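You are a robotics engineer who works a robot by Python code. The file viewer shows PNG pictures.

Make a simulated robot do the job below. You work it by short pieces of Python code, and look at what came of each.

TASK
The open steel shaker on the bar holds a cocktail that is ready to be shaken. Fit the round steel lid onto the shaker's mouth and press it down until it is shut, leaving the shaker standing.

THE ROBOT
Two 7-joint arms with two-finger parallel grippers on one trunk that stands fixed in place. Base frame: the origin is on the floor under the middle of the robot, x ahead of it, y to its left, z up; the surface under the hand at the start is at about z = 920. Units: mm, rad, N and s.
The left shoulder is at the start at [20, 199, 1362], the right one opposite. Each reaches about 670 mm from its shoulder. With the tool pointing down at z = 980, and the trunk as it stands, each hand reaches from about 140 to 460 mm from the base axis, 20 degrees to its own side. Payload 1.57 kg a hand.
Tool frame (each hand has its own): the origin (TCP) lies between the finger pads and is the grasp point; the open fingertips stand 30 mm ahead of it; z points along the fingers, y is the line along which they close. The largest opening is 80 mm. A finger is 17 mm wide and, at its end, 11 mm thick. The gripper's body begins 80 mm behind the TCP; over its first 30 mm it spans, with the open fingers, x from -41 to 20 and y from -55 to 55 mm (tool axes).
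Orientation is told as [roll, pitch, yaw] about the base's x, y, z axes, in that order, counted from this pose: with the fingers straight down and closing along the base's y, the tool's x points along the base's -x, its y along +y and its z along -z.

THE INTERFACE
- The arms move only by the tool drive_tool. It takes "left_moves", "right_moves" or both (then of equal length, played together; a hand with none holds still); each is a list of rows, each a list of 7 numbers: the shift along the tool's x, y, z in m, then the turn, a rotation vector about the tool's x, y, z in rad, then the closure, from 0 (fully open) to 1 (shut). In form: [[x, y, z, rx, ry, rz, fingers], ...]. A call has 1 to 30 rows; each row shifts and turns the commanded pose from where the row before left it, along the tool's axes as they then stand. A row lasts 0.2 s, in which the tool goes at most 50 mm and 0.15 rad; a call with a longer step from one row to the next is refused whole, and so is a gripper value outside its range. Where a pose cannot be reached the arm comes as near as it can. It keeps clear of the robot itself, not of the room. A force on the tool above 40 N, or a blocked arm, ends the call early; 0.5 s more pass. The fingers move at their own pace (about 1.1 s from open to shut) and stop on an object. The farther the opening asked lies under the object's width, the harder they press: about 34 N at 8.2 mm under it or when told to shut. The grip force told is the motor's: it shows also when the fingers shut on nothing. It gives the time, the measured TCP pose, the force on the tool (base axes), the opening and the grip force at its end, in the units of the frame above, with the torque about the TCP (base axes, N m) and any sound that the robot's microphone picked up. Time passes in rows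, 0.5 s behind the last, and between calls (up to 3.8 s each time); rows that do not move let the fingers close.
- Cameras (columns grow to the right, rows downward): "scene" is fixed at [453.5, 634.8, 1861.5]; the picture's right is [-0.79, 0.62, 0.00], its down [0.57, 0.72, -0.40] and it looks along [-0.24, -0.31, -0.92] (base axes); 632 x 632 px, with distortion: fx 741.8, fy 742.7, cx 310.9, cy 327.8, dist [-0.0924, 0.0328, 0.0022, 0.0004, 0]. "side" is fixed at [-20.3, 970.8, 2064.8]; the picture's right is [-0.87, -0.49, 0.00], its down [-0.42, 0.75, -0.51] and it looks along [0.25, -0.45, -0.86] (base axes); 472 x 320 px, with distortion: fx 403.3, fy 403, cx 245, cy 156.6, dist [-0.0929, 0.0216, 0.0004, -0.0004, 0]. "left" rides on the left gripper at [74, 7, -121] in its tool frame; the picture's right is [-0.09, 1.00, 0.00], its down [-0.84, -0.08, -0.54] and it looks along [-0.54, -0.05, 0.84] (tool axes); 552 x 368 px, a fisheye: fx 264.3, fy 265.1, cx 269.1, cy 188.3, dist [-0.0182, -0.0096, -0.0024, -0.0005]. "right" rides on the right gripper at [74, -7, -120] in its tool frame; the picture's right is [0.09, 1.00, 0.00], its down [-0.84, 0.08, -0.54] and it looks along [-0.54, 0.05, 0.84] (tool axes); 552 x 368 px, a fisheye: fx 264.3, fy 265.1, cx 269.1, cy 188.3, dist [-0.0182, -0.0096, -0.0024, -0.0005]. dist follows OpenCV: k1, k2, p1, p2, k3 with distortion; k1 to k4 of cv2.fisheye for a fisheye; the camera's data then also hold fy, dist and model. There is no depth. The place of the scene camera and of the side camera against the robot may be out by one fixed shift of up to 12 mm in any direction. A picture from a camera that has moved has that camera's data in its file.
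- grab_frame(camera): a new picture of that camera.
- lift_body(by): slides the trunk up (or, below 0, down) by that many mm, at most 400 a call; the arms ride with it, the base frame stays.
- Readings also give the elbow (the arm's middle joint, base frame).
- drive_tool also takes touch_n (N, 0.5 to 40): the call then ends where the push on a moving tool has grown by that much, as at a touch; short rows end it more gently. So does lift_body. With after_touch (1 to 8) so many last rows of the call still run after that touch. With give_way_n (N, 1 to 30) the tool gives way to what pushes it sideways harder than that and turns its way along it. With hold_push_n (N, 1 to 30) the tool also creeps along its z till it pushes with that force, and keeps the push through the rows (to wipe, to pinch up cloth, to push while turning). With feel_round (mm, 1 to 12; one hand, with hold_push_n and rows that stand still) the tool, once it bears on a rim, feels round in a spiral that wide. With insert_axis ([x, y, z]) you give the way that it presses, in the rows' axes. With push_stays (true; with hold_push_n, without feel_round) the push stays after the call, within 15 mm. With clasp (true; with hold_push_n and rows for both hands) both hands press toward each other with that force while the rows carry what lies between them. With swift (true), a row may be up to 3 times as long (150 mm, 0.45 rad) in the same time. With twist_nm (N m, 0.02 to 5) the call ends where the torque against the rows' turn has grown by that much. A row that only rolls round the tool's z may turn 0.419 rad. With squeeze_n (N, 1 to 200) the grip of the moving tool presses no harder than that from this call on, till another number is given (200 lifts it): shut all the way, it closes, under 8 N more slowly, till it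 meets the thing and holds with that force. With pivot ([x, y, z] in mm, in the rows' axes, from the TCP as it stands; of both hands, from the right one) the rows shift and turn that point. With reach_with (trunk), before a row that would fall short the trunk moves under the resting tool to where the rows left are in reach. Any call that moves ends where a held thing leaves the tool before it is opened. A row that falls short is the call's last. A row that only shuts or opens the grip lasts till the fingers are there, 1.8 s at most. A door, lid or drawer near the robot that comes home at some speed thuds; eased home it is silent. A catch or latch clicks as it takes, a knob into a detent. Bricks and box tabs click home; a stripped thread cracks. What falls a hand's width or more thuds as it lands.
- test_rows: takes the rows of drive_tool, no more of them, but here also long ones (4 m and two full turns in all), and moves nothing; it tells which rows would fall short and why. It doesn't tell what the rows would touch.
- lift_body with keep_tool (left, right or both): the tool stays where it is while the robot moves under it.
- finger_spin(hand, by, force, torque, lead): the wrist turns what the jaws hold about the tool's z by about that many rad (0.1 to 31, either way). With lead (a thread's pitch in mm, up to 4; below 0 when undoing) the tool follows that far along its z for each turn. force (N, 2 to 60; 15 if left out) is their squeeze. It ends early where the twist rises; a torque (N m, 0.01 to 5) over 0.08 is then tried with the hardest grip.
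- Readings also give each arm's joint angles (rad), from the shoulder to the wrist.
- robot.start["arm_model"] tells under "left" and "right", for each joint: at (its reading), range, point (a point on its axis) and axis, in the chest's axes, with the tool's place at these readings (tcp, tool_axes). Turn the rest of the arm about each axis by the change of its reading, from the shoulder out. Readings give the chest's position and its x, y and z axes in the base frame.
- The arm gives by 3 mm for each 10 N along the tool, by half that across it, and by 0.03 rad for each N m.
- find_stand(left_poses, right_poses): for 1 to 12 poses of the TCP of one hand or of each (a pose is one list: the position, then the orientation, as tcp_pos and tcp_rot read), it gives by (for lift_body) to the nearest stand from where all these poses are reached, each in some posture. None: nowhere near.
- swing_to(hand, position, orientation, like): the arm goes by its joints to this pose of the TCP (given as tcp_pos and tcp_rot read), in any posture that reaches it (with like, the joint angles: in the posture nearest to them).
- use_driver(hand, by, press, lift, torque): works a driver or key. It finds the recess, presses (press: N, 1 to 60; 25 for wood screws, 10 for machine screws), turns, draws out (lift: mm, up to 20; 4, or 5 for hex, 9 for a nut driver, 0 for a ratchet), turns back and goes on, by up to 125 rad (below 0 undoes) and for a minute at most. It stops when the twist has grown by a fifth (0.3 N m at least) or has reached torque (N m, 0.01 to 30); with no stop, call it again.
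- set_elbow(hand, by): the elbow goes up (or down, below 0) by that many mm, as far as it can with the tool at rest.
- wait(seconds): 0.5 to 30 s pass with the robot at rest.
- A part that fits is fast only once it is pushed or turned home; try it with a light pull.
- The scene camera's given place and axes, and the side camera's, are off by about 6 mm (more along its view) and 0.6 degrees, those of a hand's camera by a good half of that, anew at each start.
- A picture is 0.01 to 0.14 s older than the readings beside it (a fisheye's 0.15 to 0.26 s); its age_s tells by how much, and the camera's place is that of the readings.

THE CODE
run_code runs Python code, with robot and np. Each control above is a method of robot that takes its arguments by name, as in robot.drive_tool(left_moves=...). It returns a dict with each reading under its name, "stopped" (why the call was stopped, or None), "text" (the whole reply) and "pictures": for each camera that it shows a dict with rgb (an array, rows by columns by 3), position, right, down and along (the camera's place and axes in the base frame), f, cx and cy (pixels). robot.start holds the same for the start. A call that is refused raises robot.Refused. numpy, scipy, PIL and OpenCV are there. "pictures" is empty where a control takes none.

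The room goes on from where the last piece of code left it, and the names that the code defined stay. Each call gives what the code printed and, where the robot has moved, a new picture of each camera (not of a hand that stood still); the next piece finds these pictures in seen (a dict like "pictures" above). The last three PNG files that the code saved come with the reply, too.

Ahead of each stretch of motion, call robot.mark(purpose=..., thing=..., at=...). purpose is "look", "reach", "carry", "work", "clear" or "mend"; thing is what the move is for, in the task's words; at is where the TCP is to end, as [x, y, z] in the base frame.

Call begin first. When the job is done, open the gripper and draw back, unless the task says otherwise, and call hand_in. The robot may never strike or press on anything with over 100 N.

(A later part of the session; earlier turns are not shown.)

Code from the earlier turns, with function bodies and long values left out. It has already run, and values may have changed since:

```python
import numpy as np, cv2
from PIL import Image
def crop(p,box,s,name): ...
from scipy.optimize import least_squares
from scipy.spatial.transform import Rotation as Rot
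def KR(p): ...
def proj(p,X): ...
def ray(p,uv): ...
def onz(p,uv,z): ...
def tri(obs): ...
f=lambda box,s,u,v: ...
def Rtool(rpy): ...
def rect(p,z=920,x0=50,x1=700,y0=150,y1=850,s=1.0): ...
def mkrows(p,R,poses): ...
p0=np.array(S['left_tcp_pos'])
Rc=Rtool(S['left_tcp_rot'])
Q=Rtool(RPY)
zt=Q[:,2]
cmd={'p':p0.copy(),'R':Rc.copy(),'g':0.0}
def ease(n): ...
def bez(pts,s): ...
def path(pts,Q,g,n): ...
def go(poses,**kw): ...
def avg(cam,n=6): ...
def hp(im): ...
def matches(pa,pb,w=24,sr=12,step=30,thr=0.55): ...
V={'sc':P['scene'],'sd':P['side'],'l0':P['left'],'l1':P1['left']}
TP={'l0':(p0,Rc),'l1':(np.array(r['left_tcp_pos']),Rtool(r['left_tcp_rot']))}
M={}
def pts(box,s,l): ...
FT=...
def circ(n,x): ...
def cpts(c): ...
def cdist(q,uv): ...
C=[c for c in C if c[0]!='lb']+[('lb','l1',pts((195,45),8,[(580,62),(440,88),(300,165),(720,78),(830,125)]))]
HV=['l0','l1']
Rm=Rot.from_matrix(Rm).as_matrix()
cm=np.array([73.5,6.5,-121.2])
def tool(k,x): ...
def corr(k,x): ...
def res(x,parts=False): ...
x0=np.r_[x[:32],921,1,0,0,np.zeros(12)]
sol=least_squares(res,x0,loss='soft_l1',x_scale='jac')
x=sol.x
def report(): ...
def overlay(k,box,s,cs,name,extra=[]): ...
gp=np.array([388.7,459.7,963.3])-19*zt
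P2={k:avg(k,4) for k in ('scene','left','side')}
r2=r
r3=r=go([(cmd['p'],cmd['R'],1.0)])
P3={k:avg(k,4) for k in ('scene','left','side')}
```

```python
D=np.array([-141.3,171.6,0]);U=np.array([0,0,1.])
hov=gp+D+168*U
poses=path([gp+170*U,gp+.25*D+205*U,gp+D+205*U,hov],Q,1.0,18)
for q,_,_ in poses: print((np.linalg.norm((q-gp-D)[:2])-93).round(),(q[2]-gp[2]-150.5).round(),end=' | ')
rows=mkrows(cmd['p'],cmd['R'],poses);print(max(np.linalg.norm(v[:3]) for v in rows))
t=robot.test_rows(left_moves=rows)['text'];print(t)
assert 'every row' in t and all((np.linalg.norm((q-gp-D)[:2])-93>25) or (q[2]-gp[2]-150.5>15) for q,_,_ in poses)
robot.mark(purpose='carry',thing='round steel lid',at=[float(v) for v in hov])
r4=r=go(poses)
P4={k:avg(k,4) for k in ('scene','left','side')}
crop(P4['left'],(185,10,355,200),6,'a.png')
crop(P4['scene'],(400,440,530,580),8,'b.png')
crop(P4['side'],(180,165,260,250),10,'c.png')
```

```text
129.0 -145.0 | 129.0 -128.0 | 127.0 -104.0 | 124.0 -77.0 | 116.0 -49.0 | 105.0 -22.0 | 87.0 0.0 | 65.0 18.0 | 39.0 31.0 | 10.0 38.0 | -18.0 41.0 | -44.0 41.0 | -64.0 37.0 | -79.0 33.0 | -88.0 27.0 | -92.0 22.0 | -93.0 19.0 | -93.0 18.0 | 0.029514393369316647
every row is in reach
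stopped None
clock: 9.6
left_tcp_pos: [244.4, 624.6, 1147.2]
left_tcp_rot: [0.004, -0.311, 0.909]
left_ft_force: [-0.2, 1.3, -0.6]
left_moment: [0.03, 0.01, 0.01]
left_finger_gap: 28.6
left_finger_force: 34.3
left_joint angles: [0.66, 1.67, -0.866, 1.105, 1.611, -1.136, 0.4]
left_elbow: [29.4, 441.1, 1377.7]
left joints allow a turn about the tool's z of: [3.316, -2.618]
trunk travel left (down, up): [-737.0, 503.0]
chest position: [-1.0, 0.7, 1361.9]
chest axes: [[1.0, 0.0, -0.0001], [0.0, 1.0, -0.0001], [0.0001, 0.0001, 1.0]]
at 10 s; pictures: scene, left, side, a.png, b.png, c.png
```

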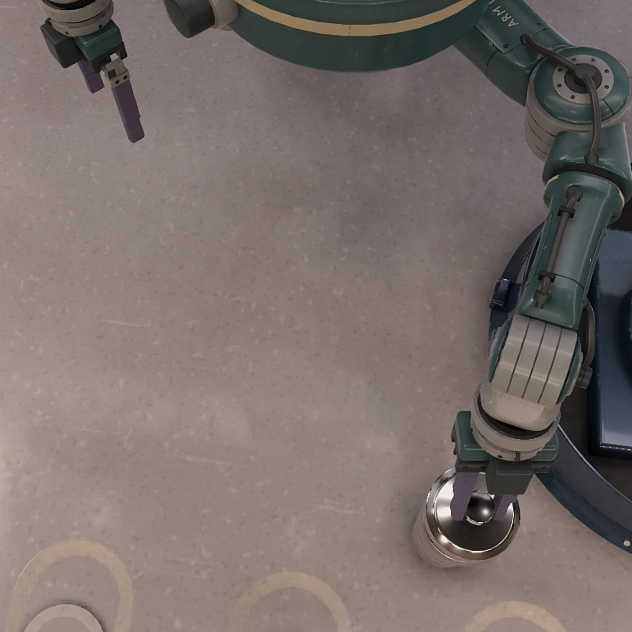

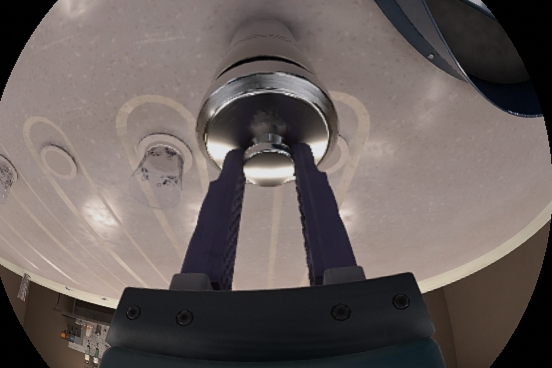

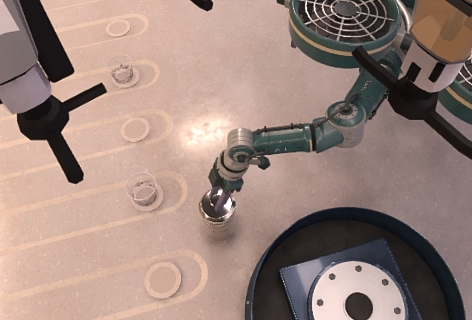

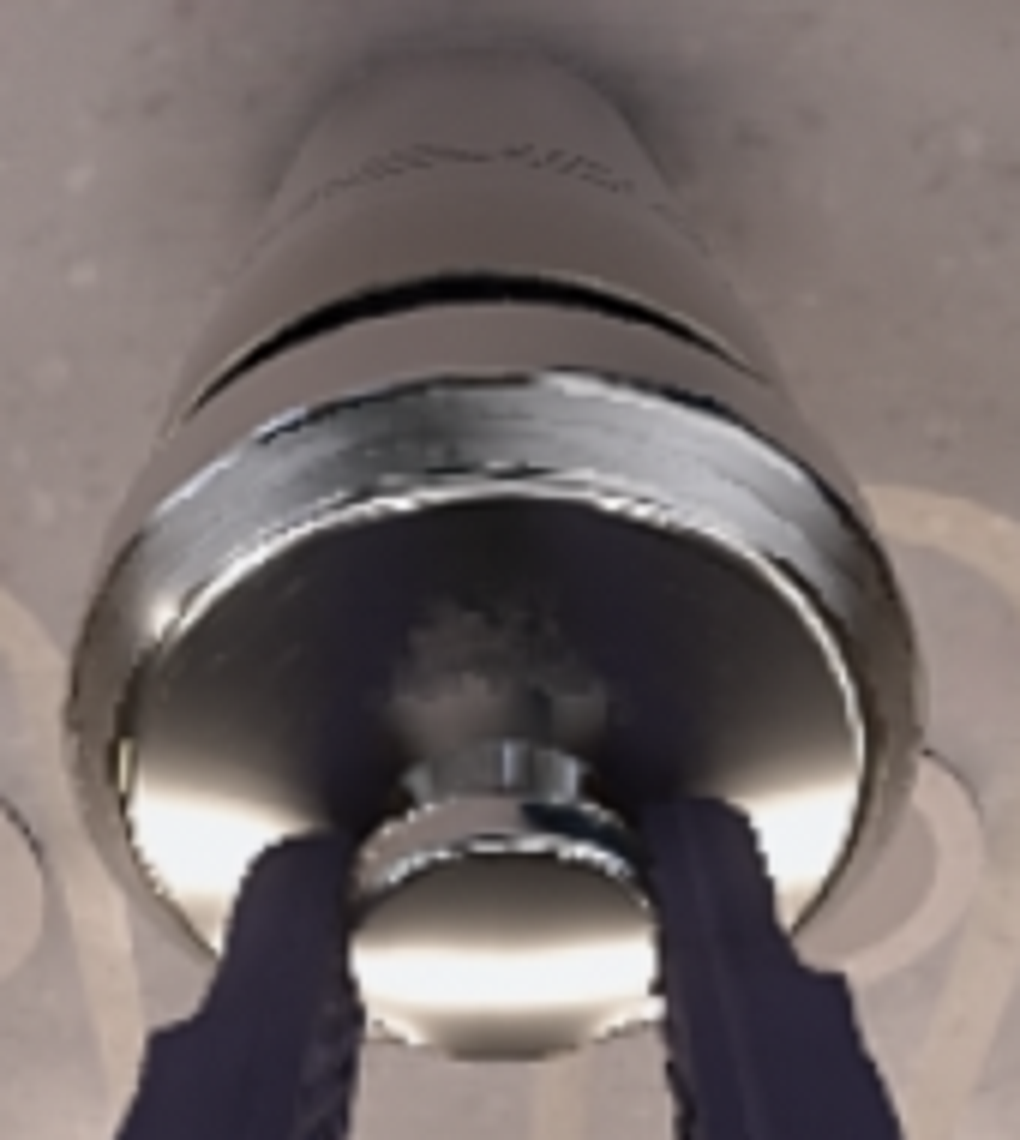

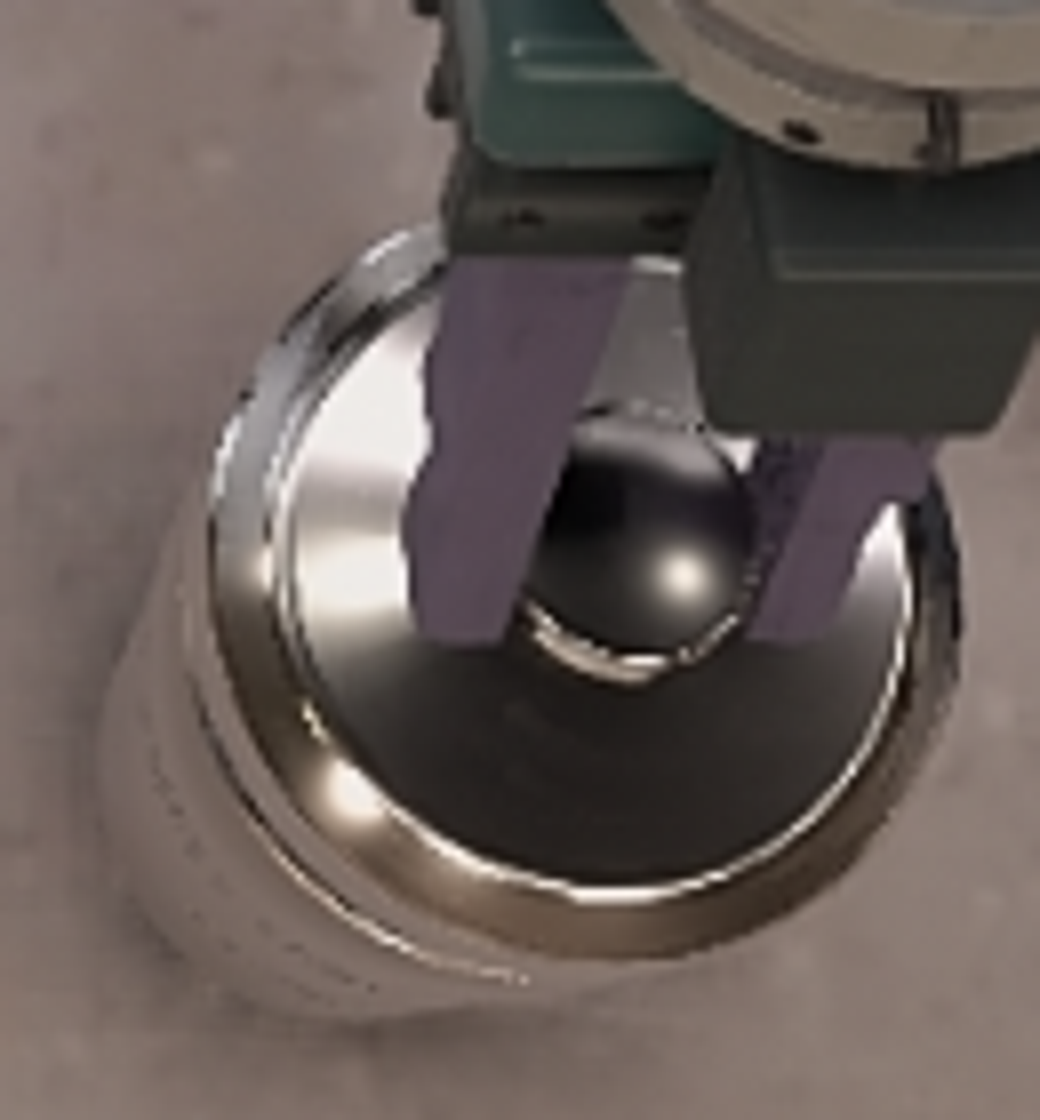

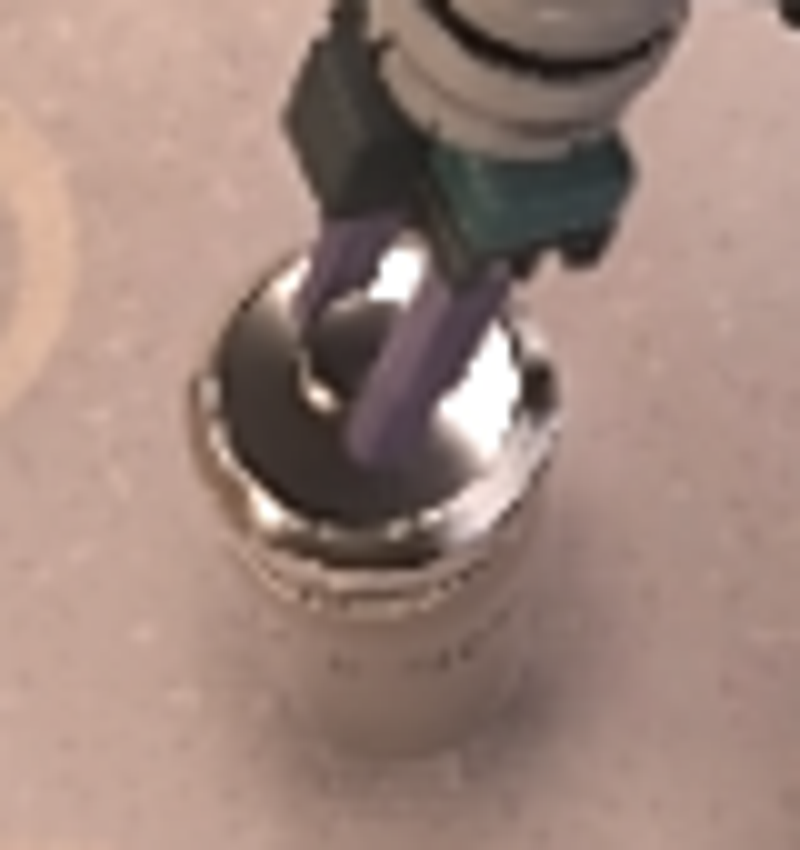

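```python
V.update(l2=P2['left'],l4=P4['left'],sc4=P4['scene'],sd4=P4['side'])
TP.update(l2=(np.array(r2['left_tcp_pos']),Rtool(r2['left_tcp_rot'])),l4=(np.array(r4['left_tcp_pos']),Rtool(r4['left_tcp_rot'])))
HV=['l0','l1','l2','l4']
for a,b in (('sc','l2'),('l1','l2'),('sc4','l4'),('sd4','l4'),('l0','l4')):
    M[a,b]=matches(V[a],V[b]);print(a,b,len(M[a,b]))
C=[c for c in C if c[1] in('l0','l1','sc') and c[0]!='lb']
C.append(('sh','l2',pts((185,50),7,[(580,297),(400,322),(280,385),(205,470),(165,600),(720,312),(860,368),(950,462),(995,580)])))
C.append(('sk','l2',pts((185,50),7,[(580,152),(400,188),(240,280),(135,385),(90,540),(105,660),(760,178),(920,260),(1020,375),(1068,520)])))
C.append(('kt','l2',pts((185,50),7,[(585,706),(490,725),(425,780),(408,840),(440,910),(690,722),(755,775),(765,835),(735,895)])))
C.append(('rim','l4',pts((185,10),6,[(480,270),(400,279),(320,306),(250,348),(195,400),(560,275),(640,298),(710,333),(765,375)])))
C.append(('Hlb','l4',pts((185,10),6,[(480,300),(400,308),(320,331),(250,368),(560,304),(640,322),(710,352)])))
C.append(('Hsk','l4',pts((185,10),6,[(500,368),(350,395),(210,470),(115,570),(68,700),(650,392),(790,465),(880,560),(922,690)])))
C.append(('Hsh','l4',pts((185,10),6,[(500,492),(350,515),(240,570),(170,640),(130,760),(620,507),(740,555),(825,650),(860,750)])))
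C.append(('Hkt','l4',pts((185,10),6,[(505,847),(430,860),(370,900),(590,860),(645,905)])))
C.append(('Hsh','sc4',pts((400,440),8,[(605,893),(480,870),(400,822),(315,720),(283,570),(300,440),(360,340),(420,290),(660,262),(908,590),(892,690),(840,785),(770,850),(690,884)])))
C.append(('Hsk','sc4',pts((400,440),8,[(610,962),(460,932),(330,842),(245,720),(208,560),(230,420),(300,310),(400,232),(962,600),(945,490),(880,830),(760,925)])))
C.append(('rim','sc4',pts((400,440),8,[(520,980),(420,955),(330,905),(270,845),(225,785)])))
circ0=circ if 'circ0' not in globals() else circ0
def circ(n,x):
    if n[0]=='H': return tuple(np.array(circ0(n[1:],x))+np.r_[x[60:63],0])
    return circ0(n,x)
x0=np.r_[x[:48],np.zeros(12),-141.3,171.6,168]
sol=least_squares(res,x0,loss='soft_l1',x_scale='jac',max_nfev=60);x=sol.x
report()
cov=np.linalg.inv(sol.jac.T@sol.jac)
A=np.zeros((3,63));A[0,[19,24,60]]=1,-1,-1;A[1,[20,25,61]]=1,-1,-1;A[2,[21,32,62]]=1,-1,-1
print('rim - lid bottom',A@x,np.sqrt(np.diag(A@cov@A.T)))
overlay('l4',(185,10,355,200),6,[circ(n,x) for n in('Hsh','Hkt','Hsk','Hlb','rim','base')],'a.png')
overlay('sc4',(400,440,530,580),8,[circ(n,x) for n in('Hsh','Hkt','Hsk','rim','base')],'b.png')
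overlay('sd4',(180,165,260,250),10,[circ(n,x) for n in('Hsh','Hsk','rim')],'c.png')
```

```text
sc l2 37
l1 l2 52
sc4 l4 64
sd4 l4 59
l0 l4 21
[-3.512 -6.666  2.32   0.003  0.004  0.017  4.946 -1.561 -0.953 -0.001 -0.002 -0.001  1.775  0.267 -1.03   0.004  0.004 -0.001]
[ 921.799  247.533  630.799 1071.982   45.182   34.713  388.941  459.62   945.133   39.471  967.506   15.307  936.63    47.622  918.916    1.556   -1.514
   -0.046]
[1.796 0.627 0.785 1.649 0.191 0.49  0.605 0.562 1.818 0.151 1.759 0.121 1.831 0.165 1.909 0.372 0.935 0.96 ]
[   1.82    -0.369   -0.811   -0.       0.       0.002    0.035   -0.195   -0.233   -0.001   -0.001   -0.007   -0.89    -0.863    1.22     0.004    0.002
    0.001   -0.091    1.848    1.56     0.002   -0.001    0.001 -142.055  170.581  169.84 ]
{'prior': 0.68, 'pl0': 1.1, 'pl1': 1.5, 'pl2': 1.14, 'pl4': 1.39, 'scl0': 0.16, 'scl1': 0.55, 'l0l1': 0.65, 'scsd': 0.5, 'sdl0': 0.31, 'sdl1': 0.52, 'scl2': 0.42, 'l1l2': 0.79, 'sc4l4': 0.8, 'sd4l4': 0.65, 'l0l4': 0.63, 'riml1': 0.67, 'riml0': 1.13, 'rimsc': 0.84, 'basel1': 0.6, 'shl1': 1.04, 'shsc': 0.96, 'shl0': 0.59, 'ktl1': 0.5, 'ktsc': 0.46, 'ktl0': 0.66, 'skl1': 0.95, 'sksc': 1.09, 'shl2': 1.16, 'skl2': 1.0, 'ktl2': 0.57, 'riml4': 0.46, 'Hlbl4': 0.22, 'Hskl4': 1.05, 'Hshl4': 0.71, 'Hktl4': 0.47, 'Hshsc4': 1.29, 'Hsksc4': 0.83, 'rimsc4': 0.67, 'ft': 0.6} [-0.833 -0.593 -0.504  0.187  1.14  -0.448  0.255  0.012]
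rim - lid bottom [  0.646   0.597 -16.773] [0.246 0.267 0.781]
at 10 s; pictures: a.png, b.png, c.png
```

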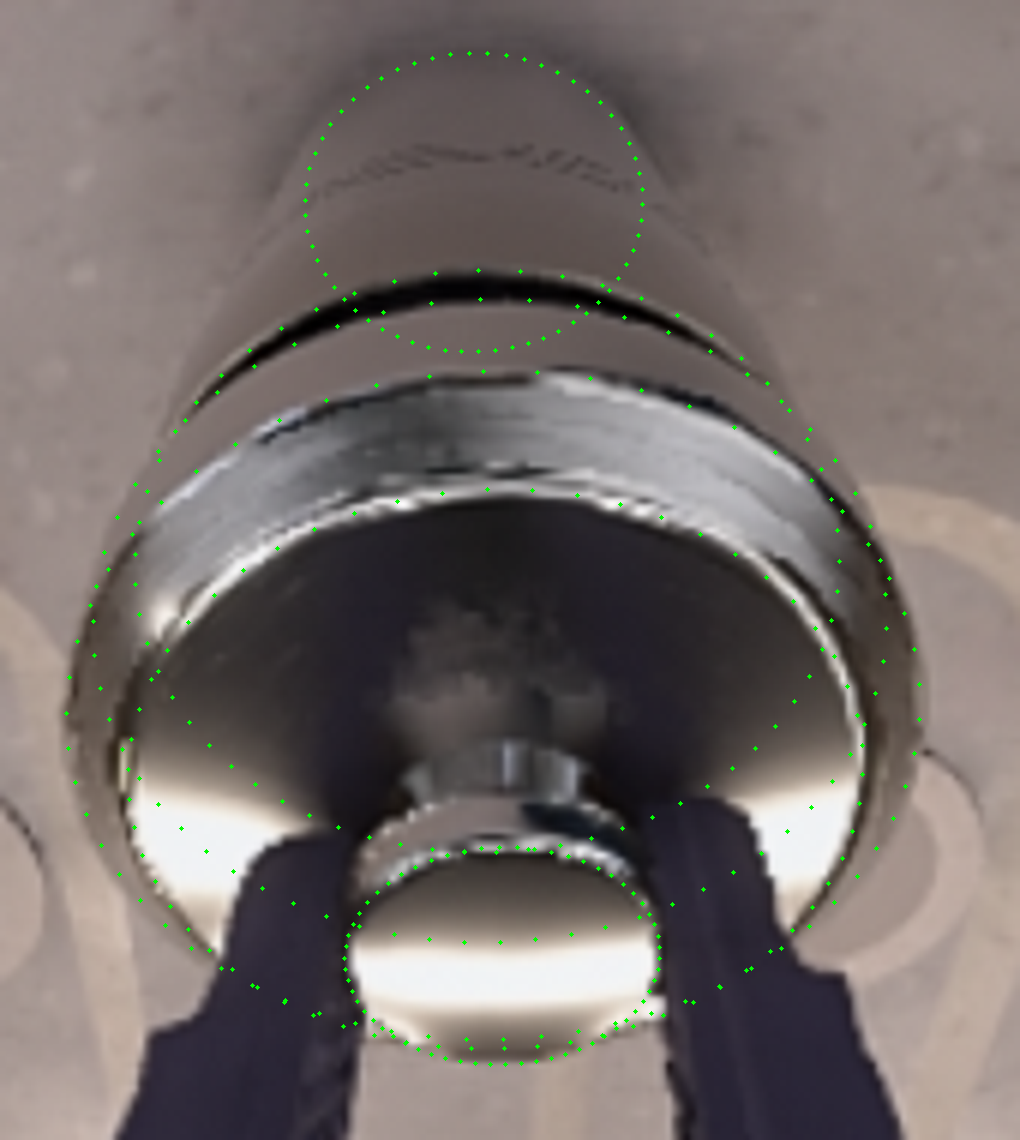

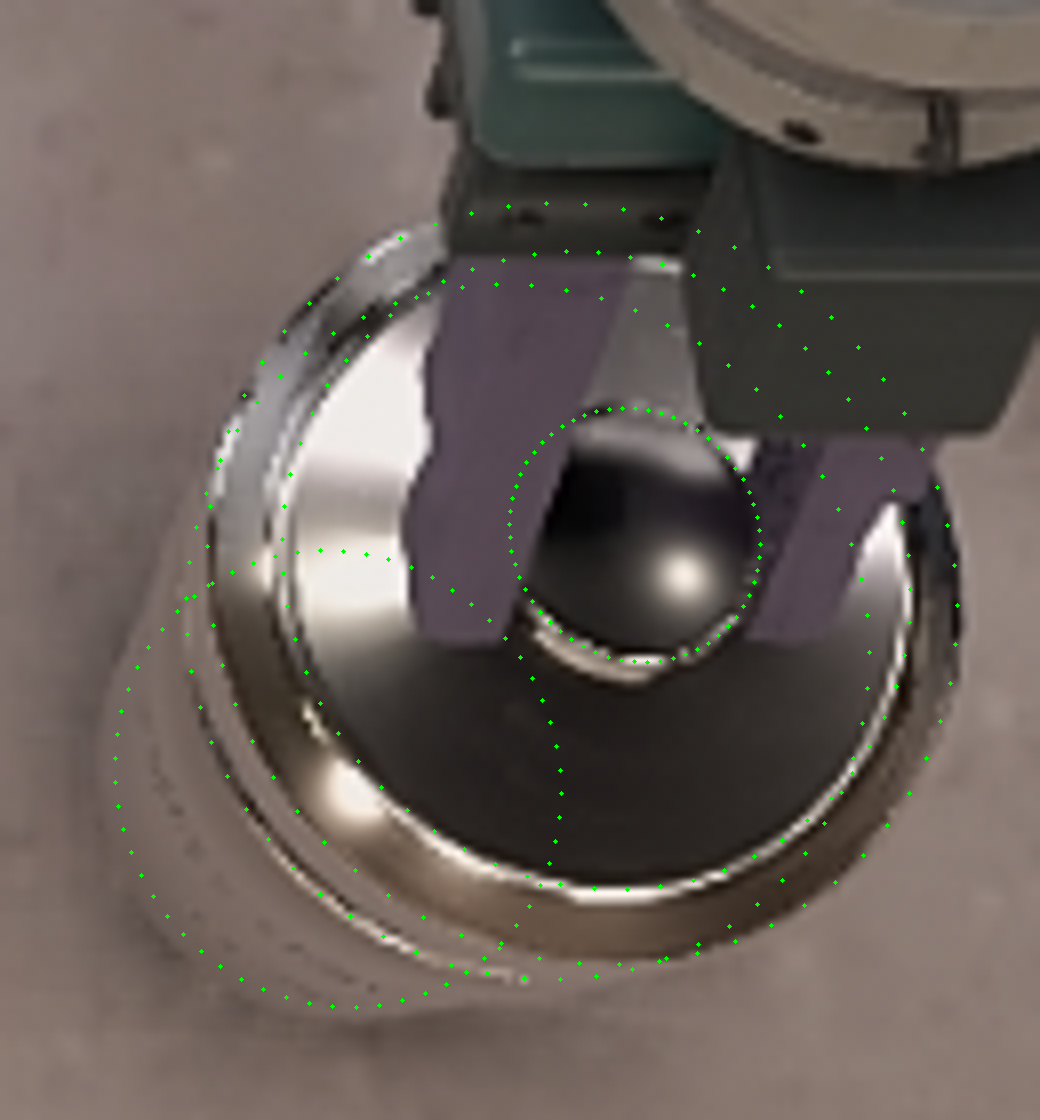

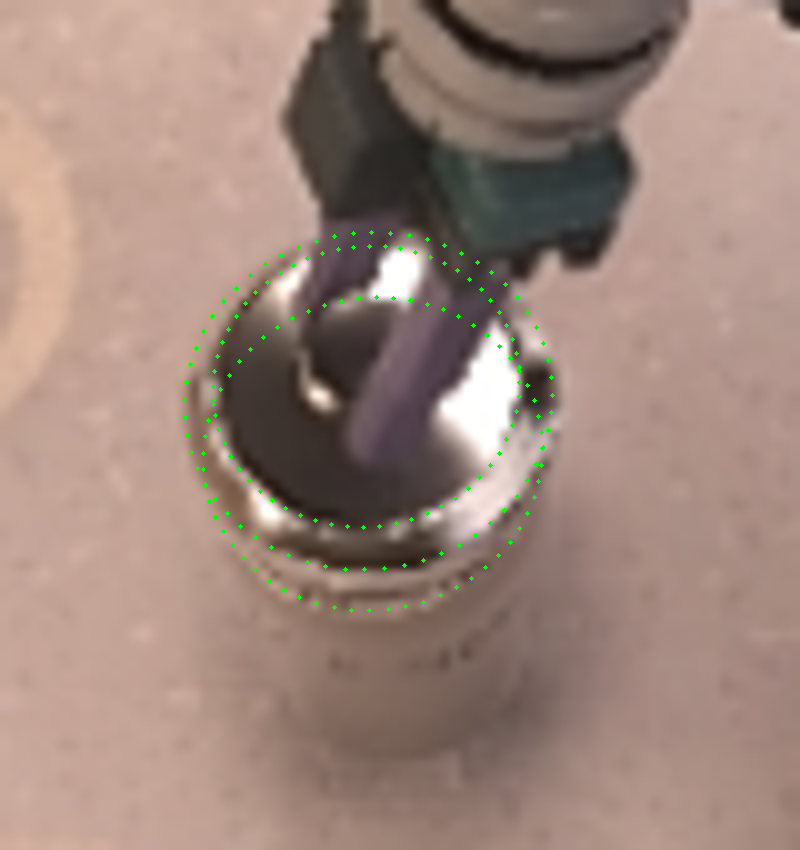

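```python
c0=hov+[0.65,0.6,0]
dz=np.cumsum([3,4,4,3]+[2]*15)
poses=[(hov+np.array([0.65,0.6,0])*min(1,d/11)-d*U,Q,1.0) for d in dz]
robot.mark(purpose='carry',thing='round steel lid',at=[float(v) for v in c0-33*U])
r5=r=go(poses,touch_n=5)
P5={k:avg(k,4) for k in ('scene','left','side')}
crop(P5['left'],(185,10,355,200),6,'a.png')
crop(P5['scene'],(400,440,530,580),8,'b.png')
crop(P5['side'],(180,165,260,250),10,'c.png')
```

```text
stopped stopped in row 14 (left hand): the force on the tool changed by as much as was asked; the commanded pose now lies on the row's line, as far along as the tool got
clock: 13.0
left_tcp_pos: [244.5, 625.4, 1118.4]
left_tcp_rot: [0.004, -0.311, 0.909]
left_ft_force: [0.9, -1.2, 0.3]
left_moment: [-0.02, 0.03, -0.04]
left_finger_gap: 28.6
left_finger_force: 33.7
left_joint angles: [0.621, 1.63, -0.923, 1.075, 1.639, -1.04, 0.394]
left_elbow: [36.6, 443.1, 1367.4]
left joints allow a turn about the tool's z of: [3.316, -2.618]
trunk travel left (down, up): [-737.0, 503.0]
chest position: [-0.9, 0.8, 1361.9]
chest axes: [[1.0, 0.0, 0.0001], [0.0, 1.0, 0.0], [-0.0001, 0.0, 1.0]]
stopped in row 14 (left hand): the force on the tool changed by as much as was asked; the commanded pose now lies on the row's line, as far along as the tool got
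at 13 s; pictures: scene, left, side, a.png, b.png, c.png
```

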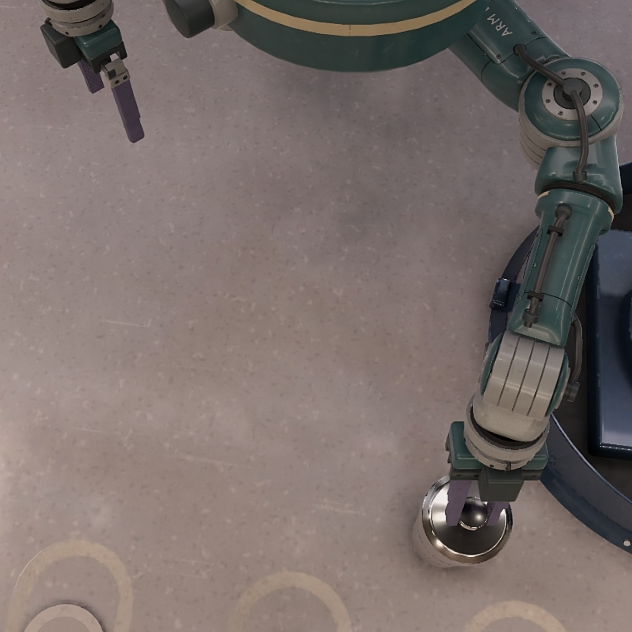

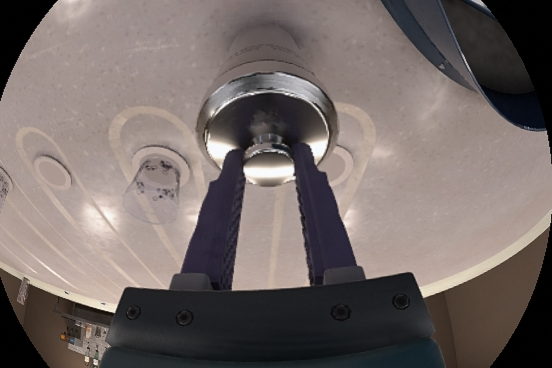

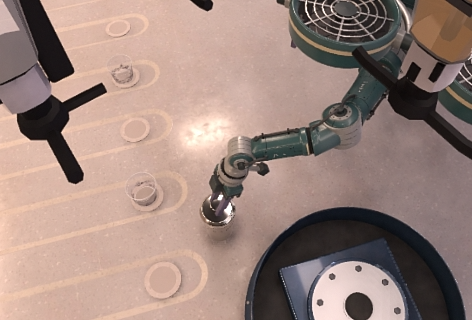

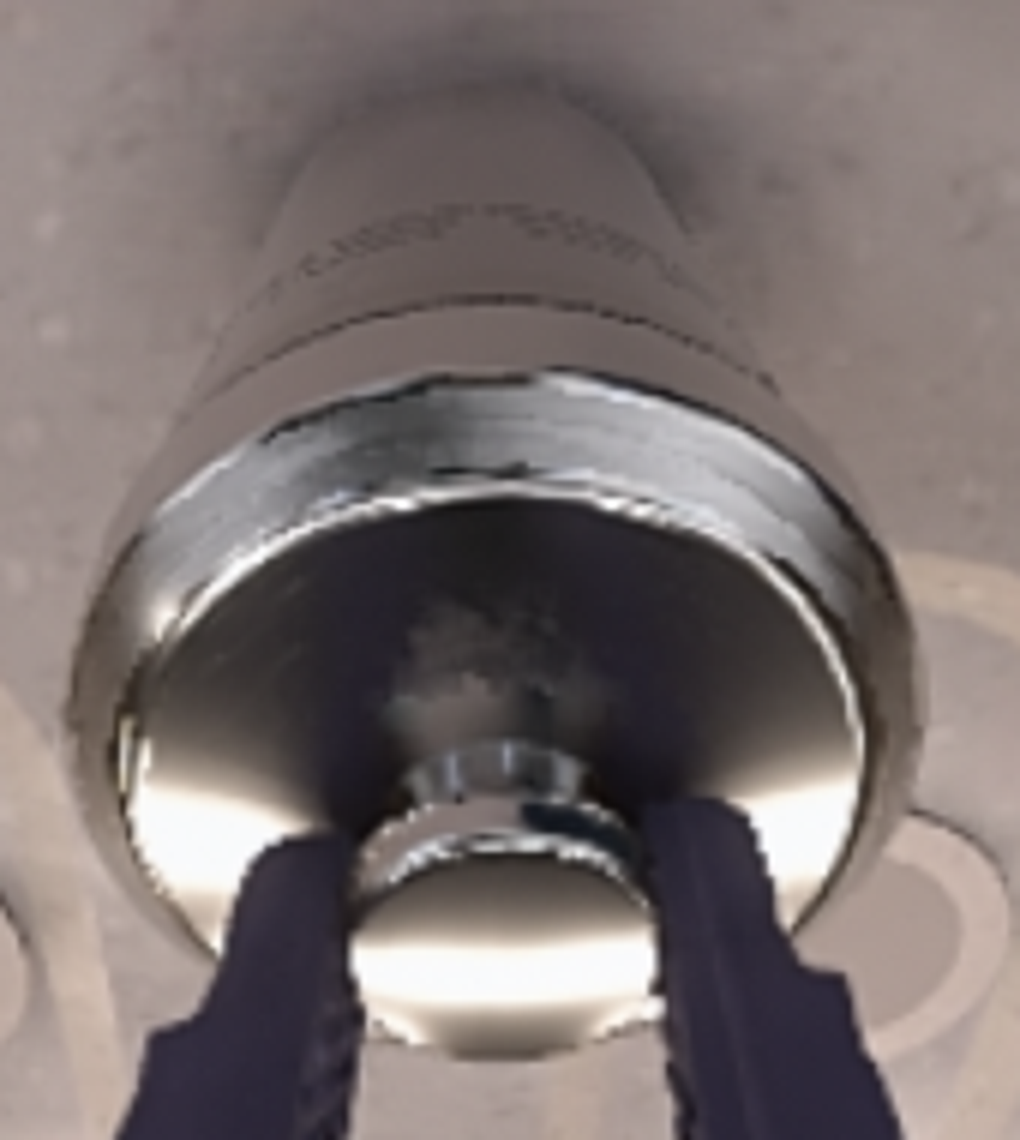

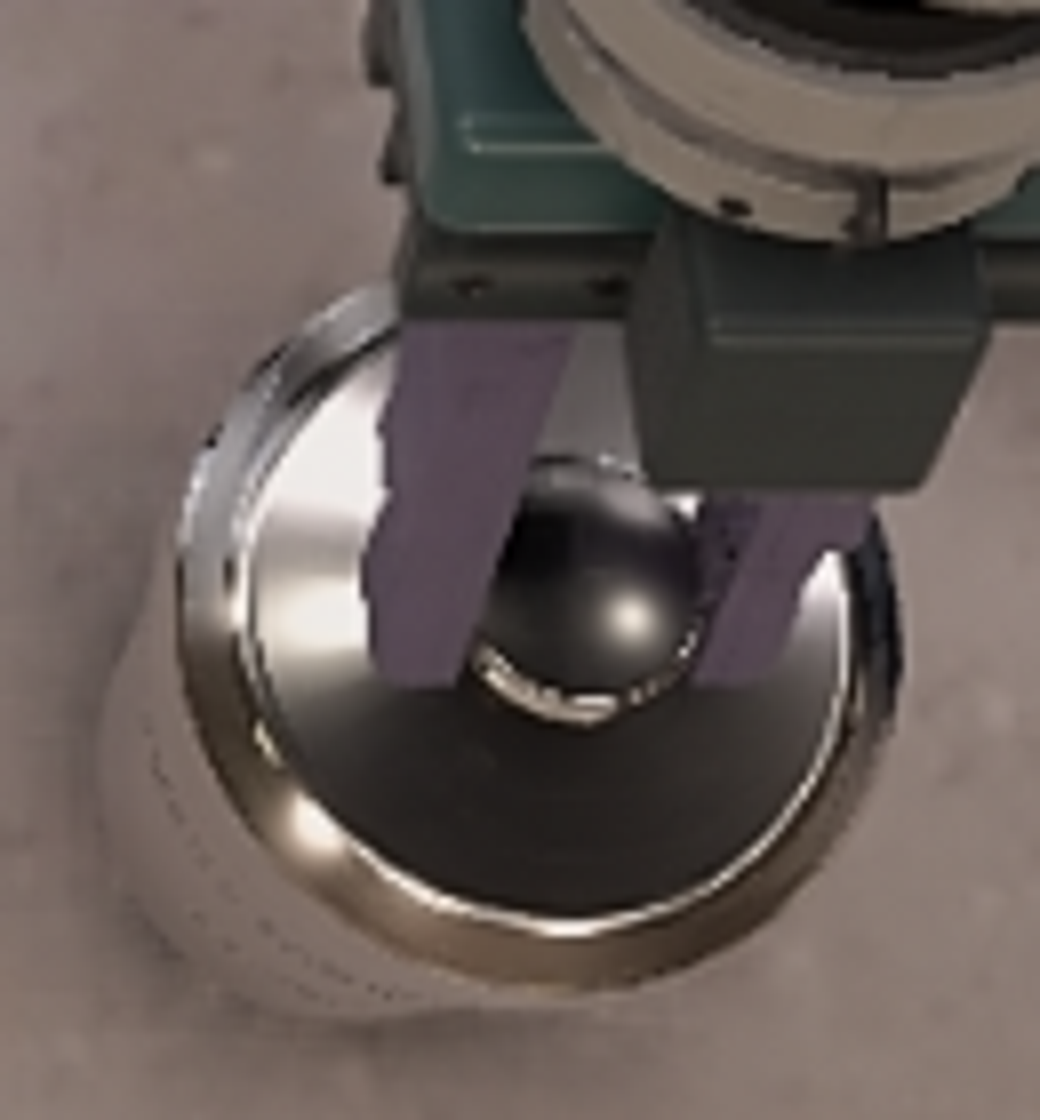

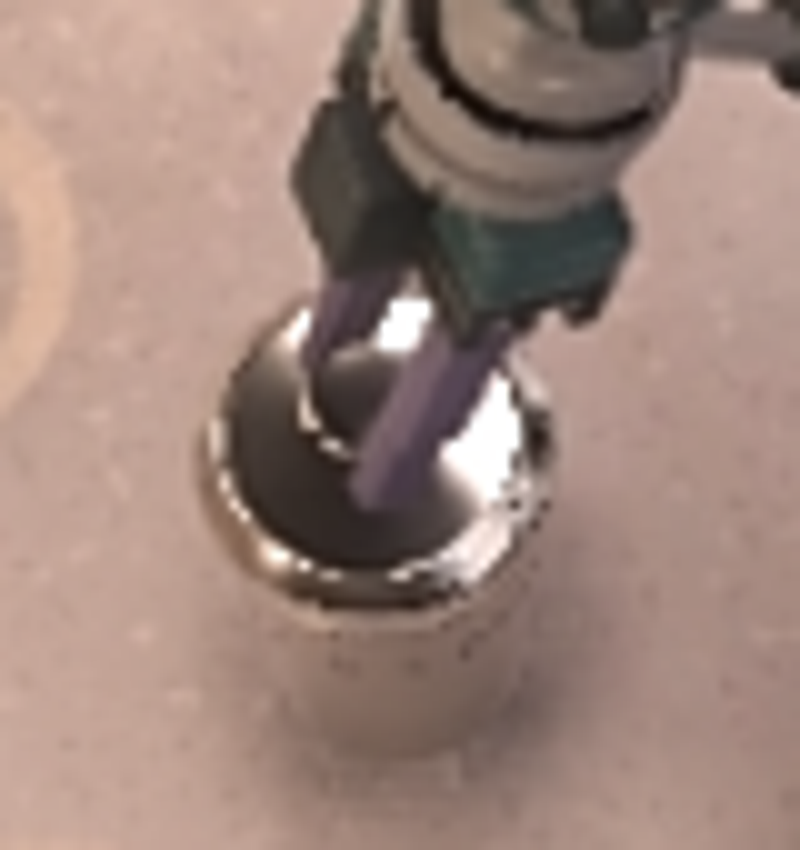

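```python
cmd['R']=Q.copy()
dn=Q.T@(-U); dd=Q@(dn*np.array([.5,.5,1])); dd/=np.linalg.norm(dd); print(dd)
pt=cmd['p'].copy()
poses=[(pt+dd*d,Q,1.0) for d in list(np.linspace(1.2,9.6,8))+[9.6]*3]
robot.mark(purpose='work',thing='round steel lid',at=[float(v) for v in pt-4*U])
r6=r=go(poses)
P6={k:avg(k,4) for k in ('scene','left','side')}
crop(P6['left'],(185,10,355,200),6,'a.png')
crop(P6['scene'],(400,440,530,580),8,'b.png')
```

```text
[ 0.094  0.12  -0.988]
stopped None
clock: 15.2
left_tcp_pos: [245.5, 629.5, 1117.3]
left_tcp_rot: [-0.006, -0.319, 0.915]
left_ft_force: [-2.1, -3.9, 18.9]
left_mean force: [-1.87, -4.41, 18.91]
left_moment: [-0.13, 0.04, 0.02]
left_finger_gap: 28.3
left_finger_force: 33.9
left_joint angles: [0.62, 1.62, -0.922, 1.056, 1.642, -1.033, 0.386]
left_elbow: [36.7, 438.9, 1366.2]
left joints allow a turn about the tool's z of: [3.316, -2.618]
trunk travel left (down, up): [-737.0, 503.0]
chest position: [0.4, 0.0, 1363.0]
chest axes: [[1.0, 0.0, 0.0006], [0.0, 1.0, 0.0017], [-0.0006, -0.0017, 1.0]]
heard: snap
at 15 s; pictures: scene, side, a.png, b.png
```

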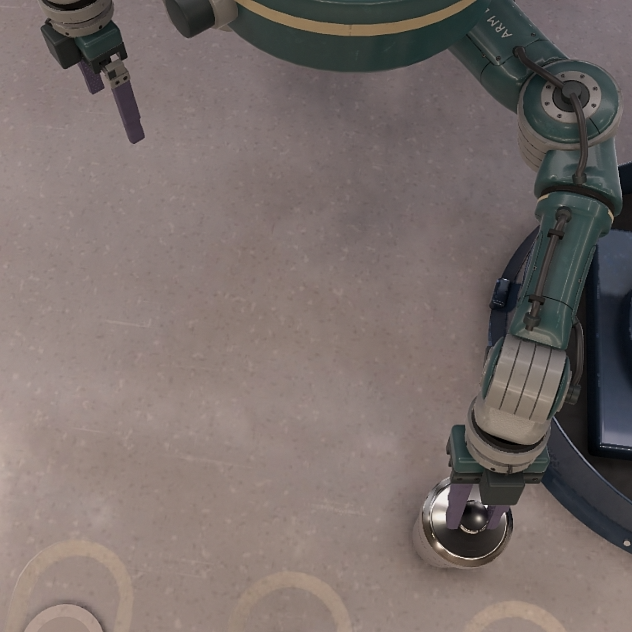

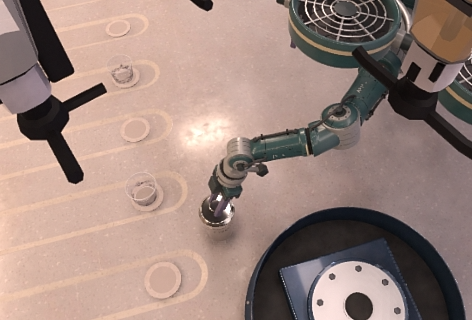

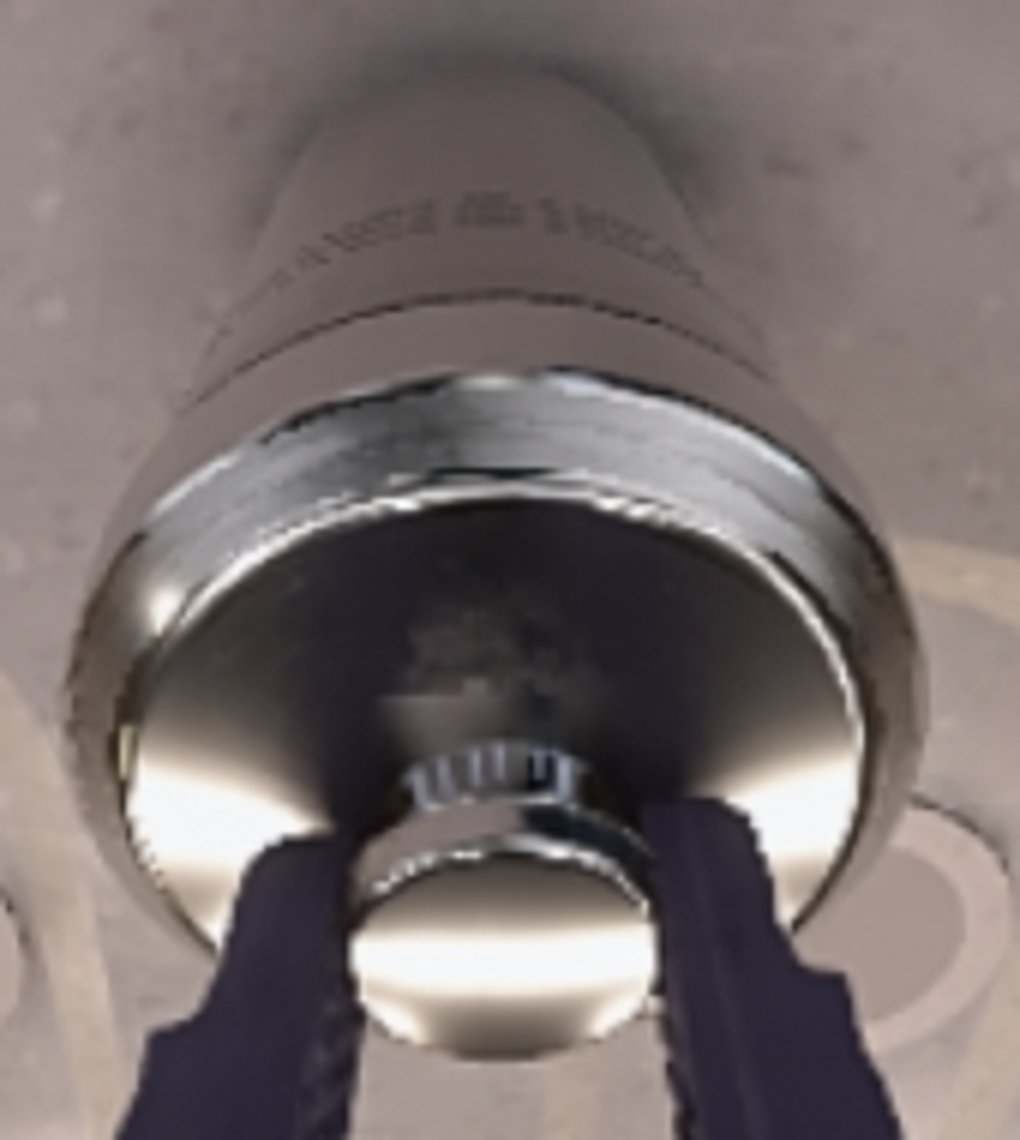

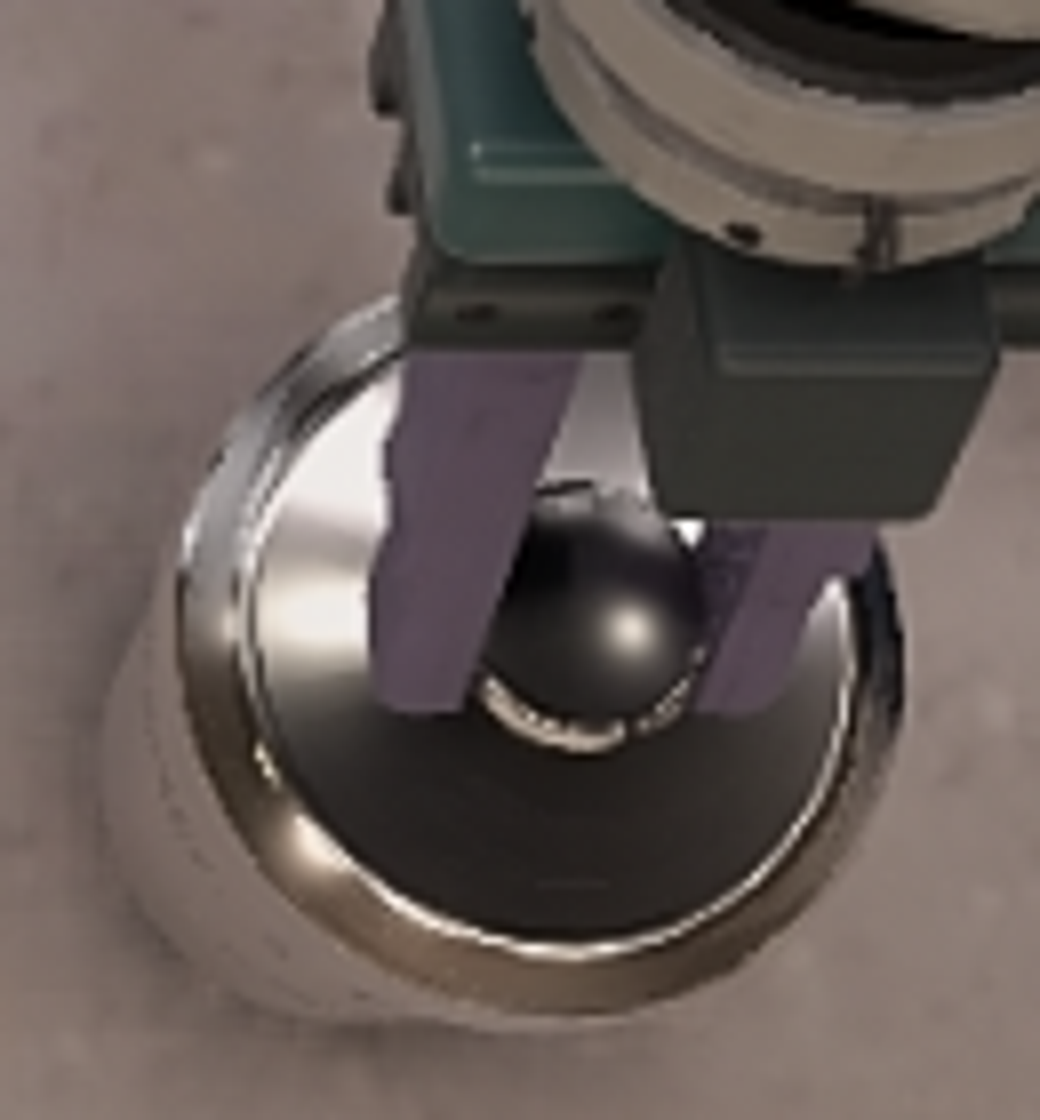

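```python
poses=[(pt+dd*d,Q,1.0) for d in (7.6,5,2.5,0.8)]+[(pt+0.6*U,Q,1.0)]*5
robot.mark(purpose='work',thing='round steel lid',at=[float(v) for v in pt+0.6*U])
r7=r=go(poses)
P7={k:avg(k,4) for k in ('scene','left','side')}
crop(P7['left'],(185,10,355,200),6,'a.png')
crop(P7['scene'],(400,440,530,580),8,'b.png')
```

```text
stopped None
clock: 17.1
left_tcp_pos: [244.6, 627.2, 1117.3]
left_tcp_rot: [0.003, -0.31, 0.908]
left_ft_force: [-0.2, 0.3, -3.7]
left_mean force: [-0.04, -0.42, -3.88]
left_moment: [0.0, 0.0, -0.01]
left_finger_gap: 28.3
left_finger_force: 34.0
left_joint angles: [0.62, 1.628, -0.922, 1.072, 1.639, -1.04, 0.393]
left_elbow: [35.9, 437.4, 1365.8]
left joints allow a turn about the tool's z of: [3.316, -2.618]
trunk travel left (down, up): [-737.0, 503.0]
chest position: [-0.8, -0.4, 1362.3]
chest axes: [[1.0, 0.0, -0.0002], [0.0, 1.0, -0.0006], [0.0002, 0.0006, 1.0]]
at 17 s; pictures: scene, left, side, a.png, b.png
```

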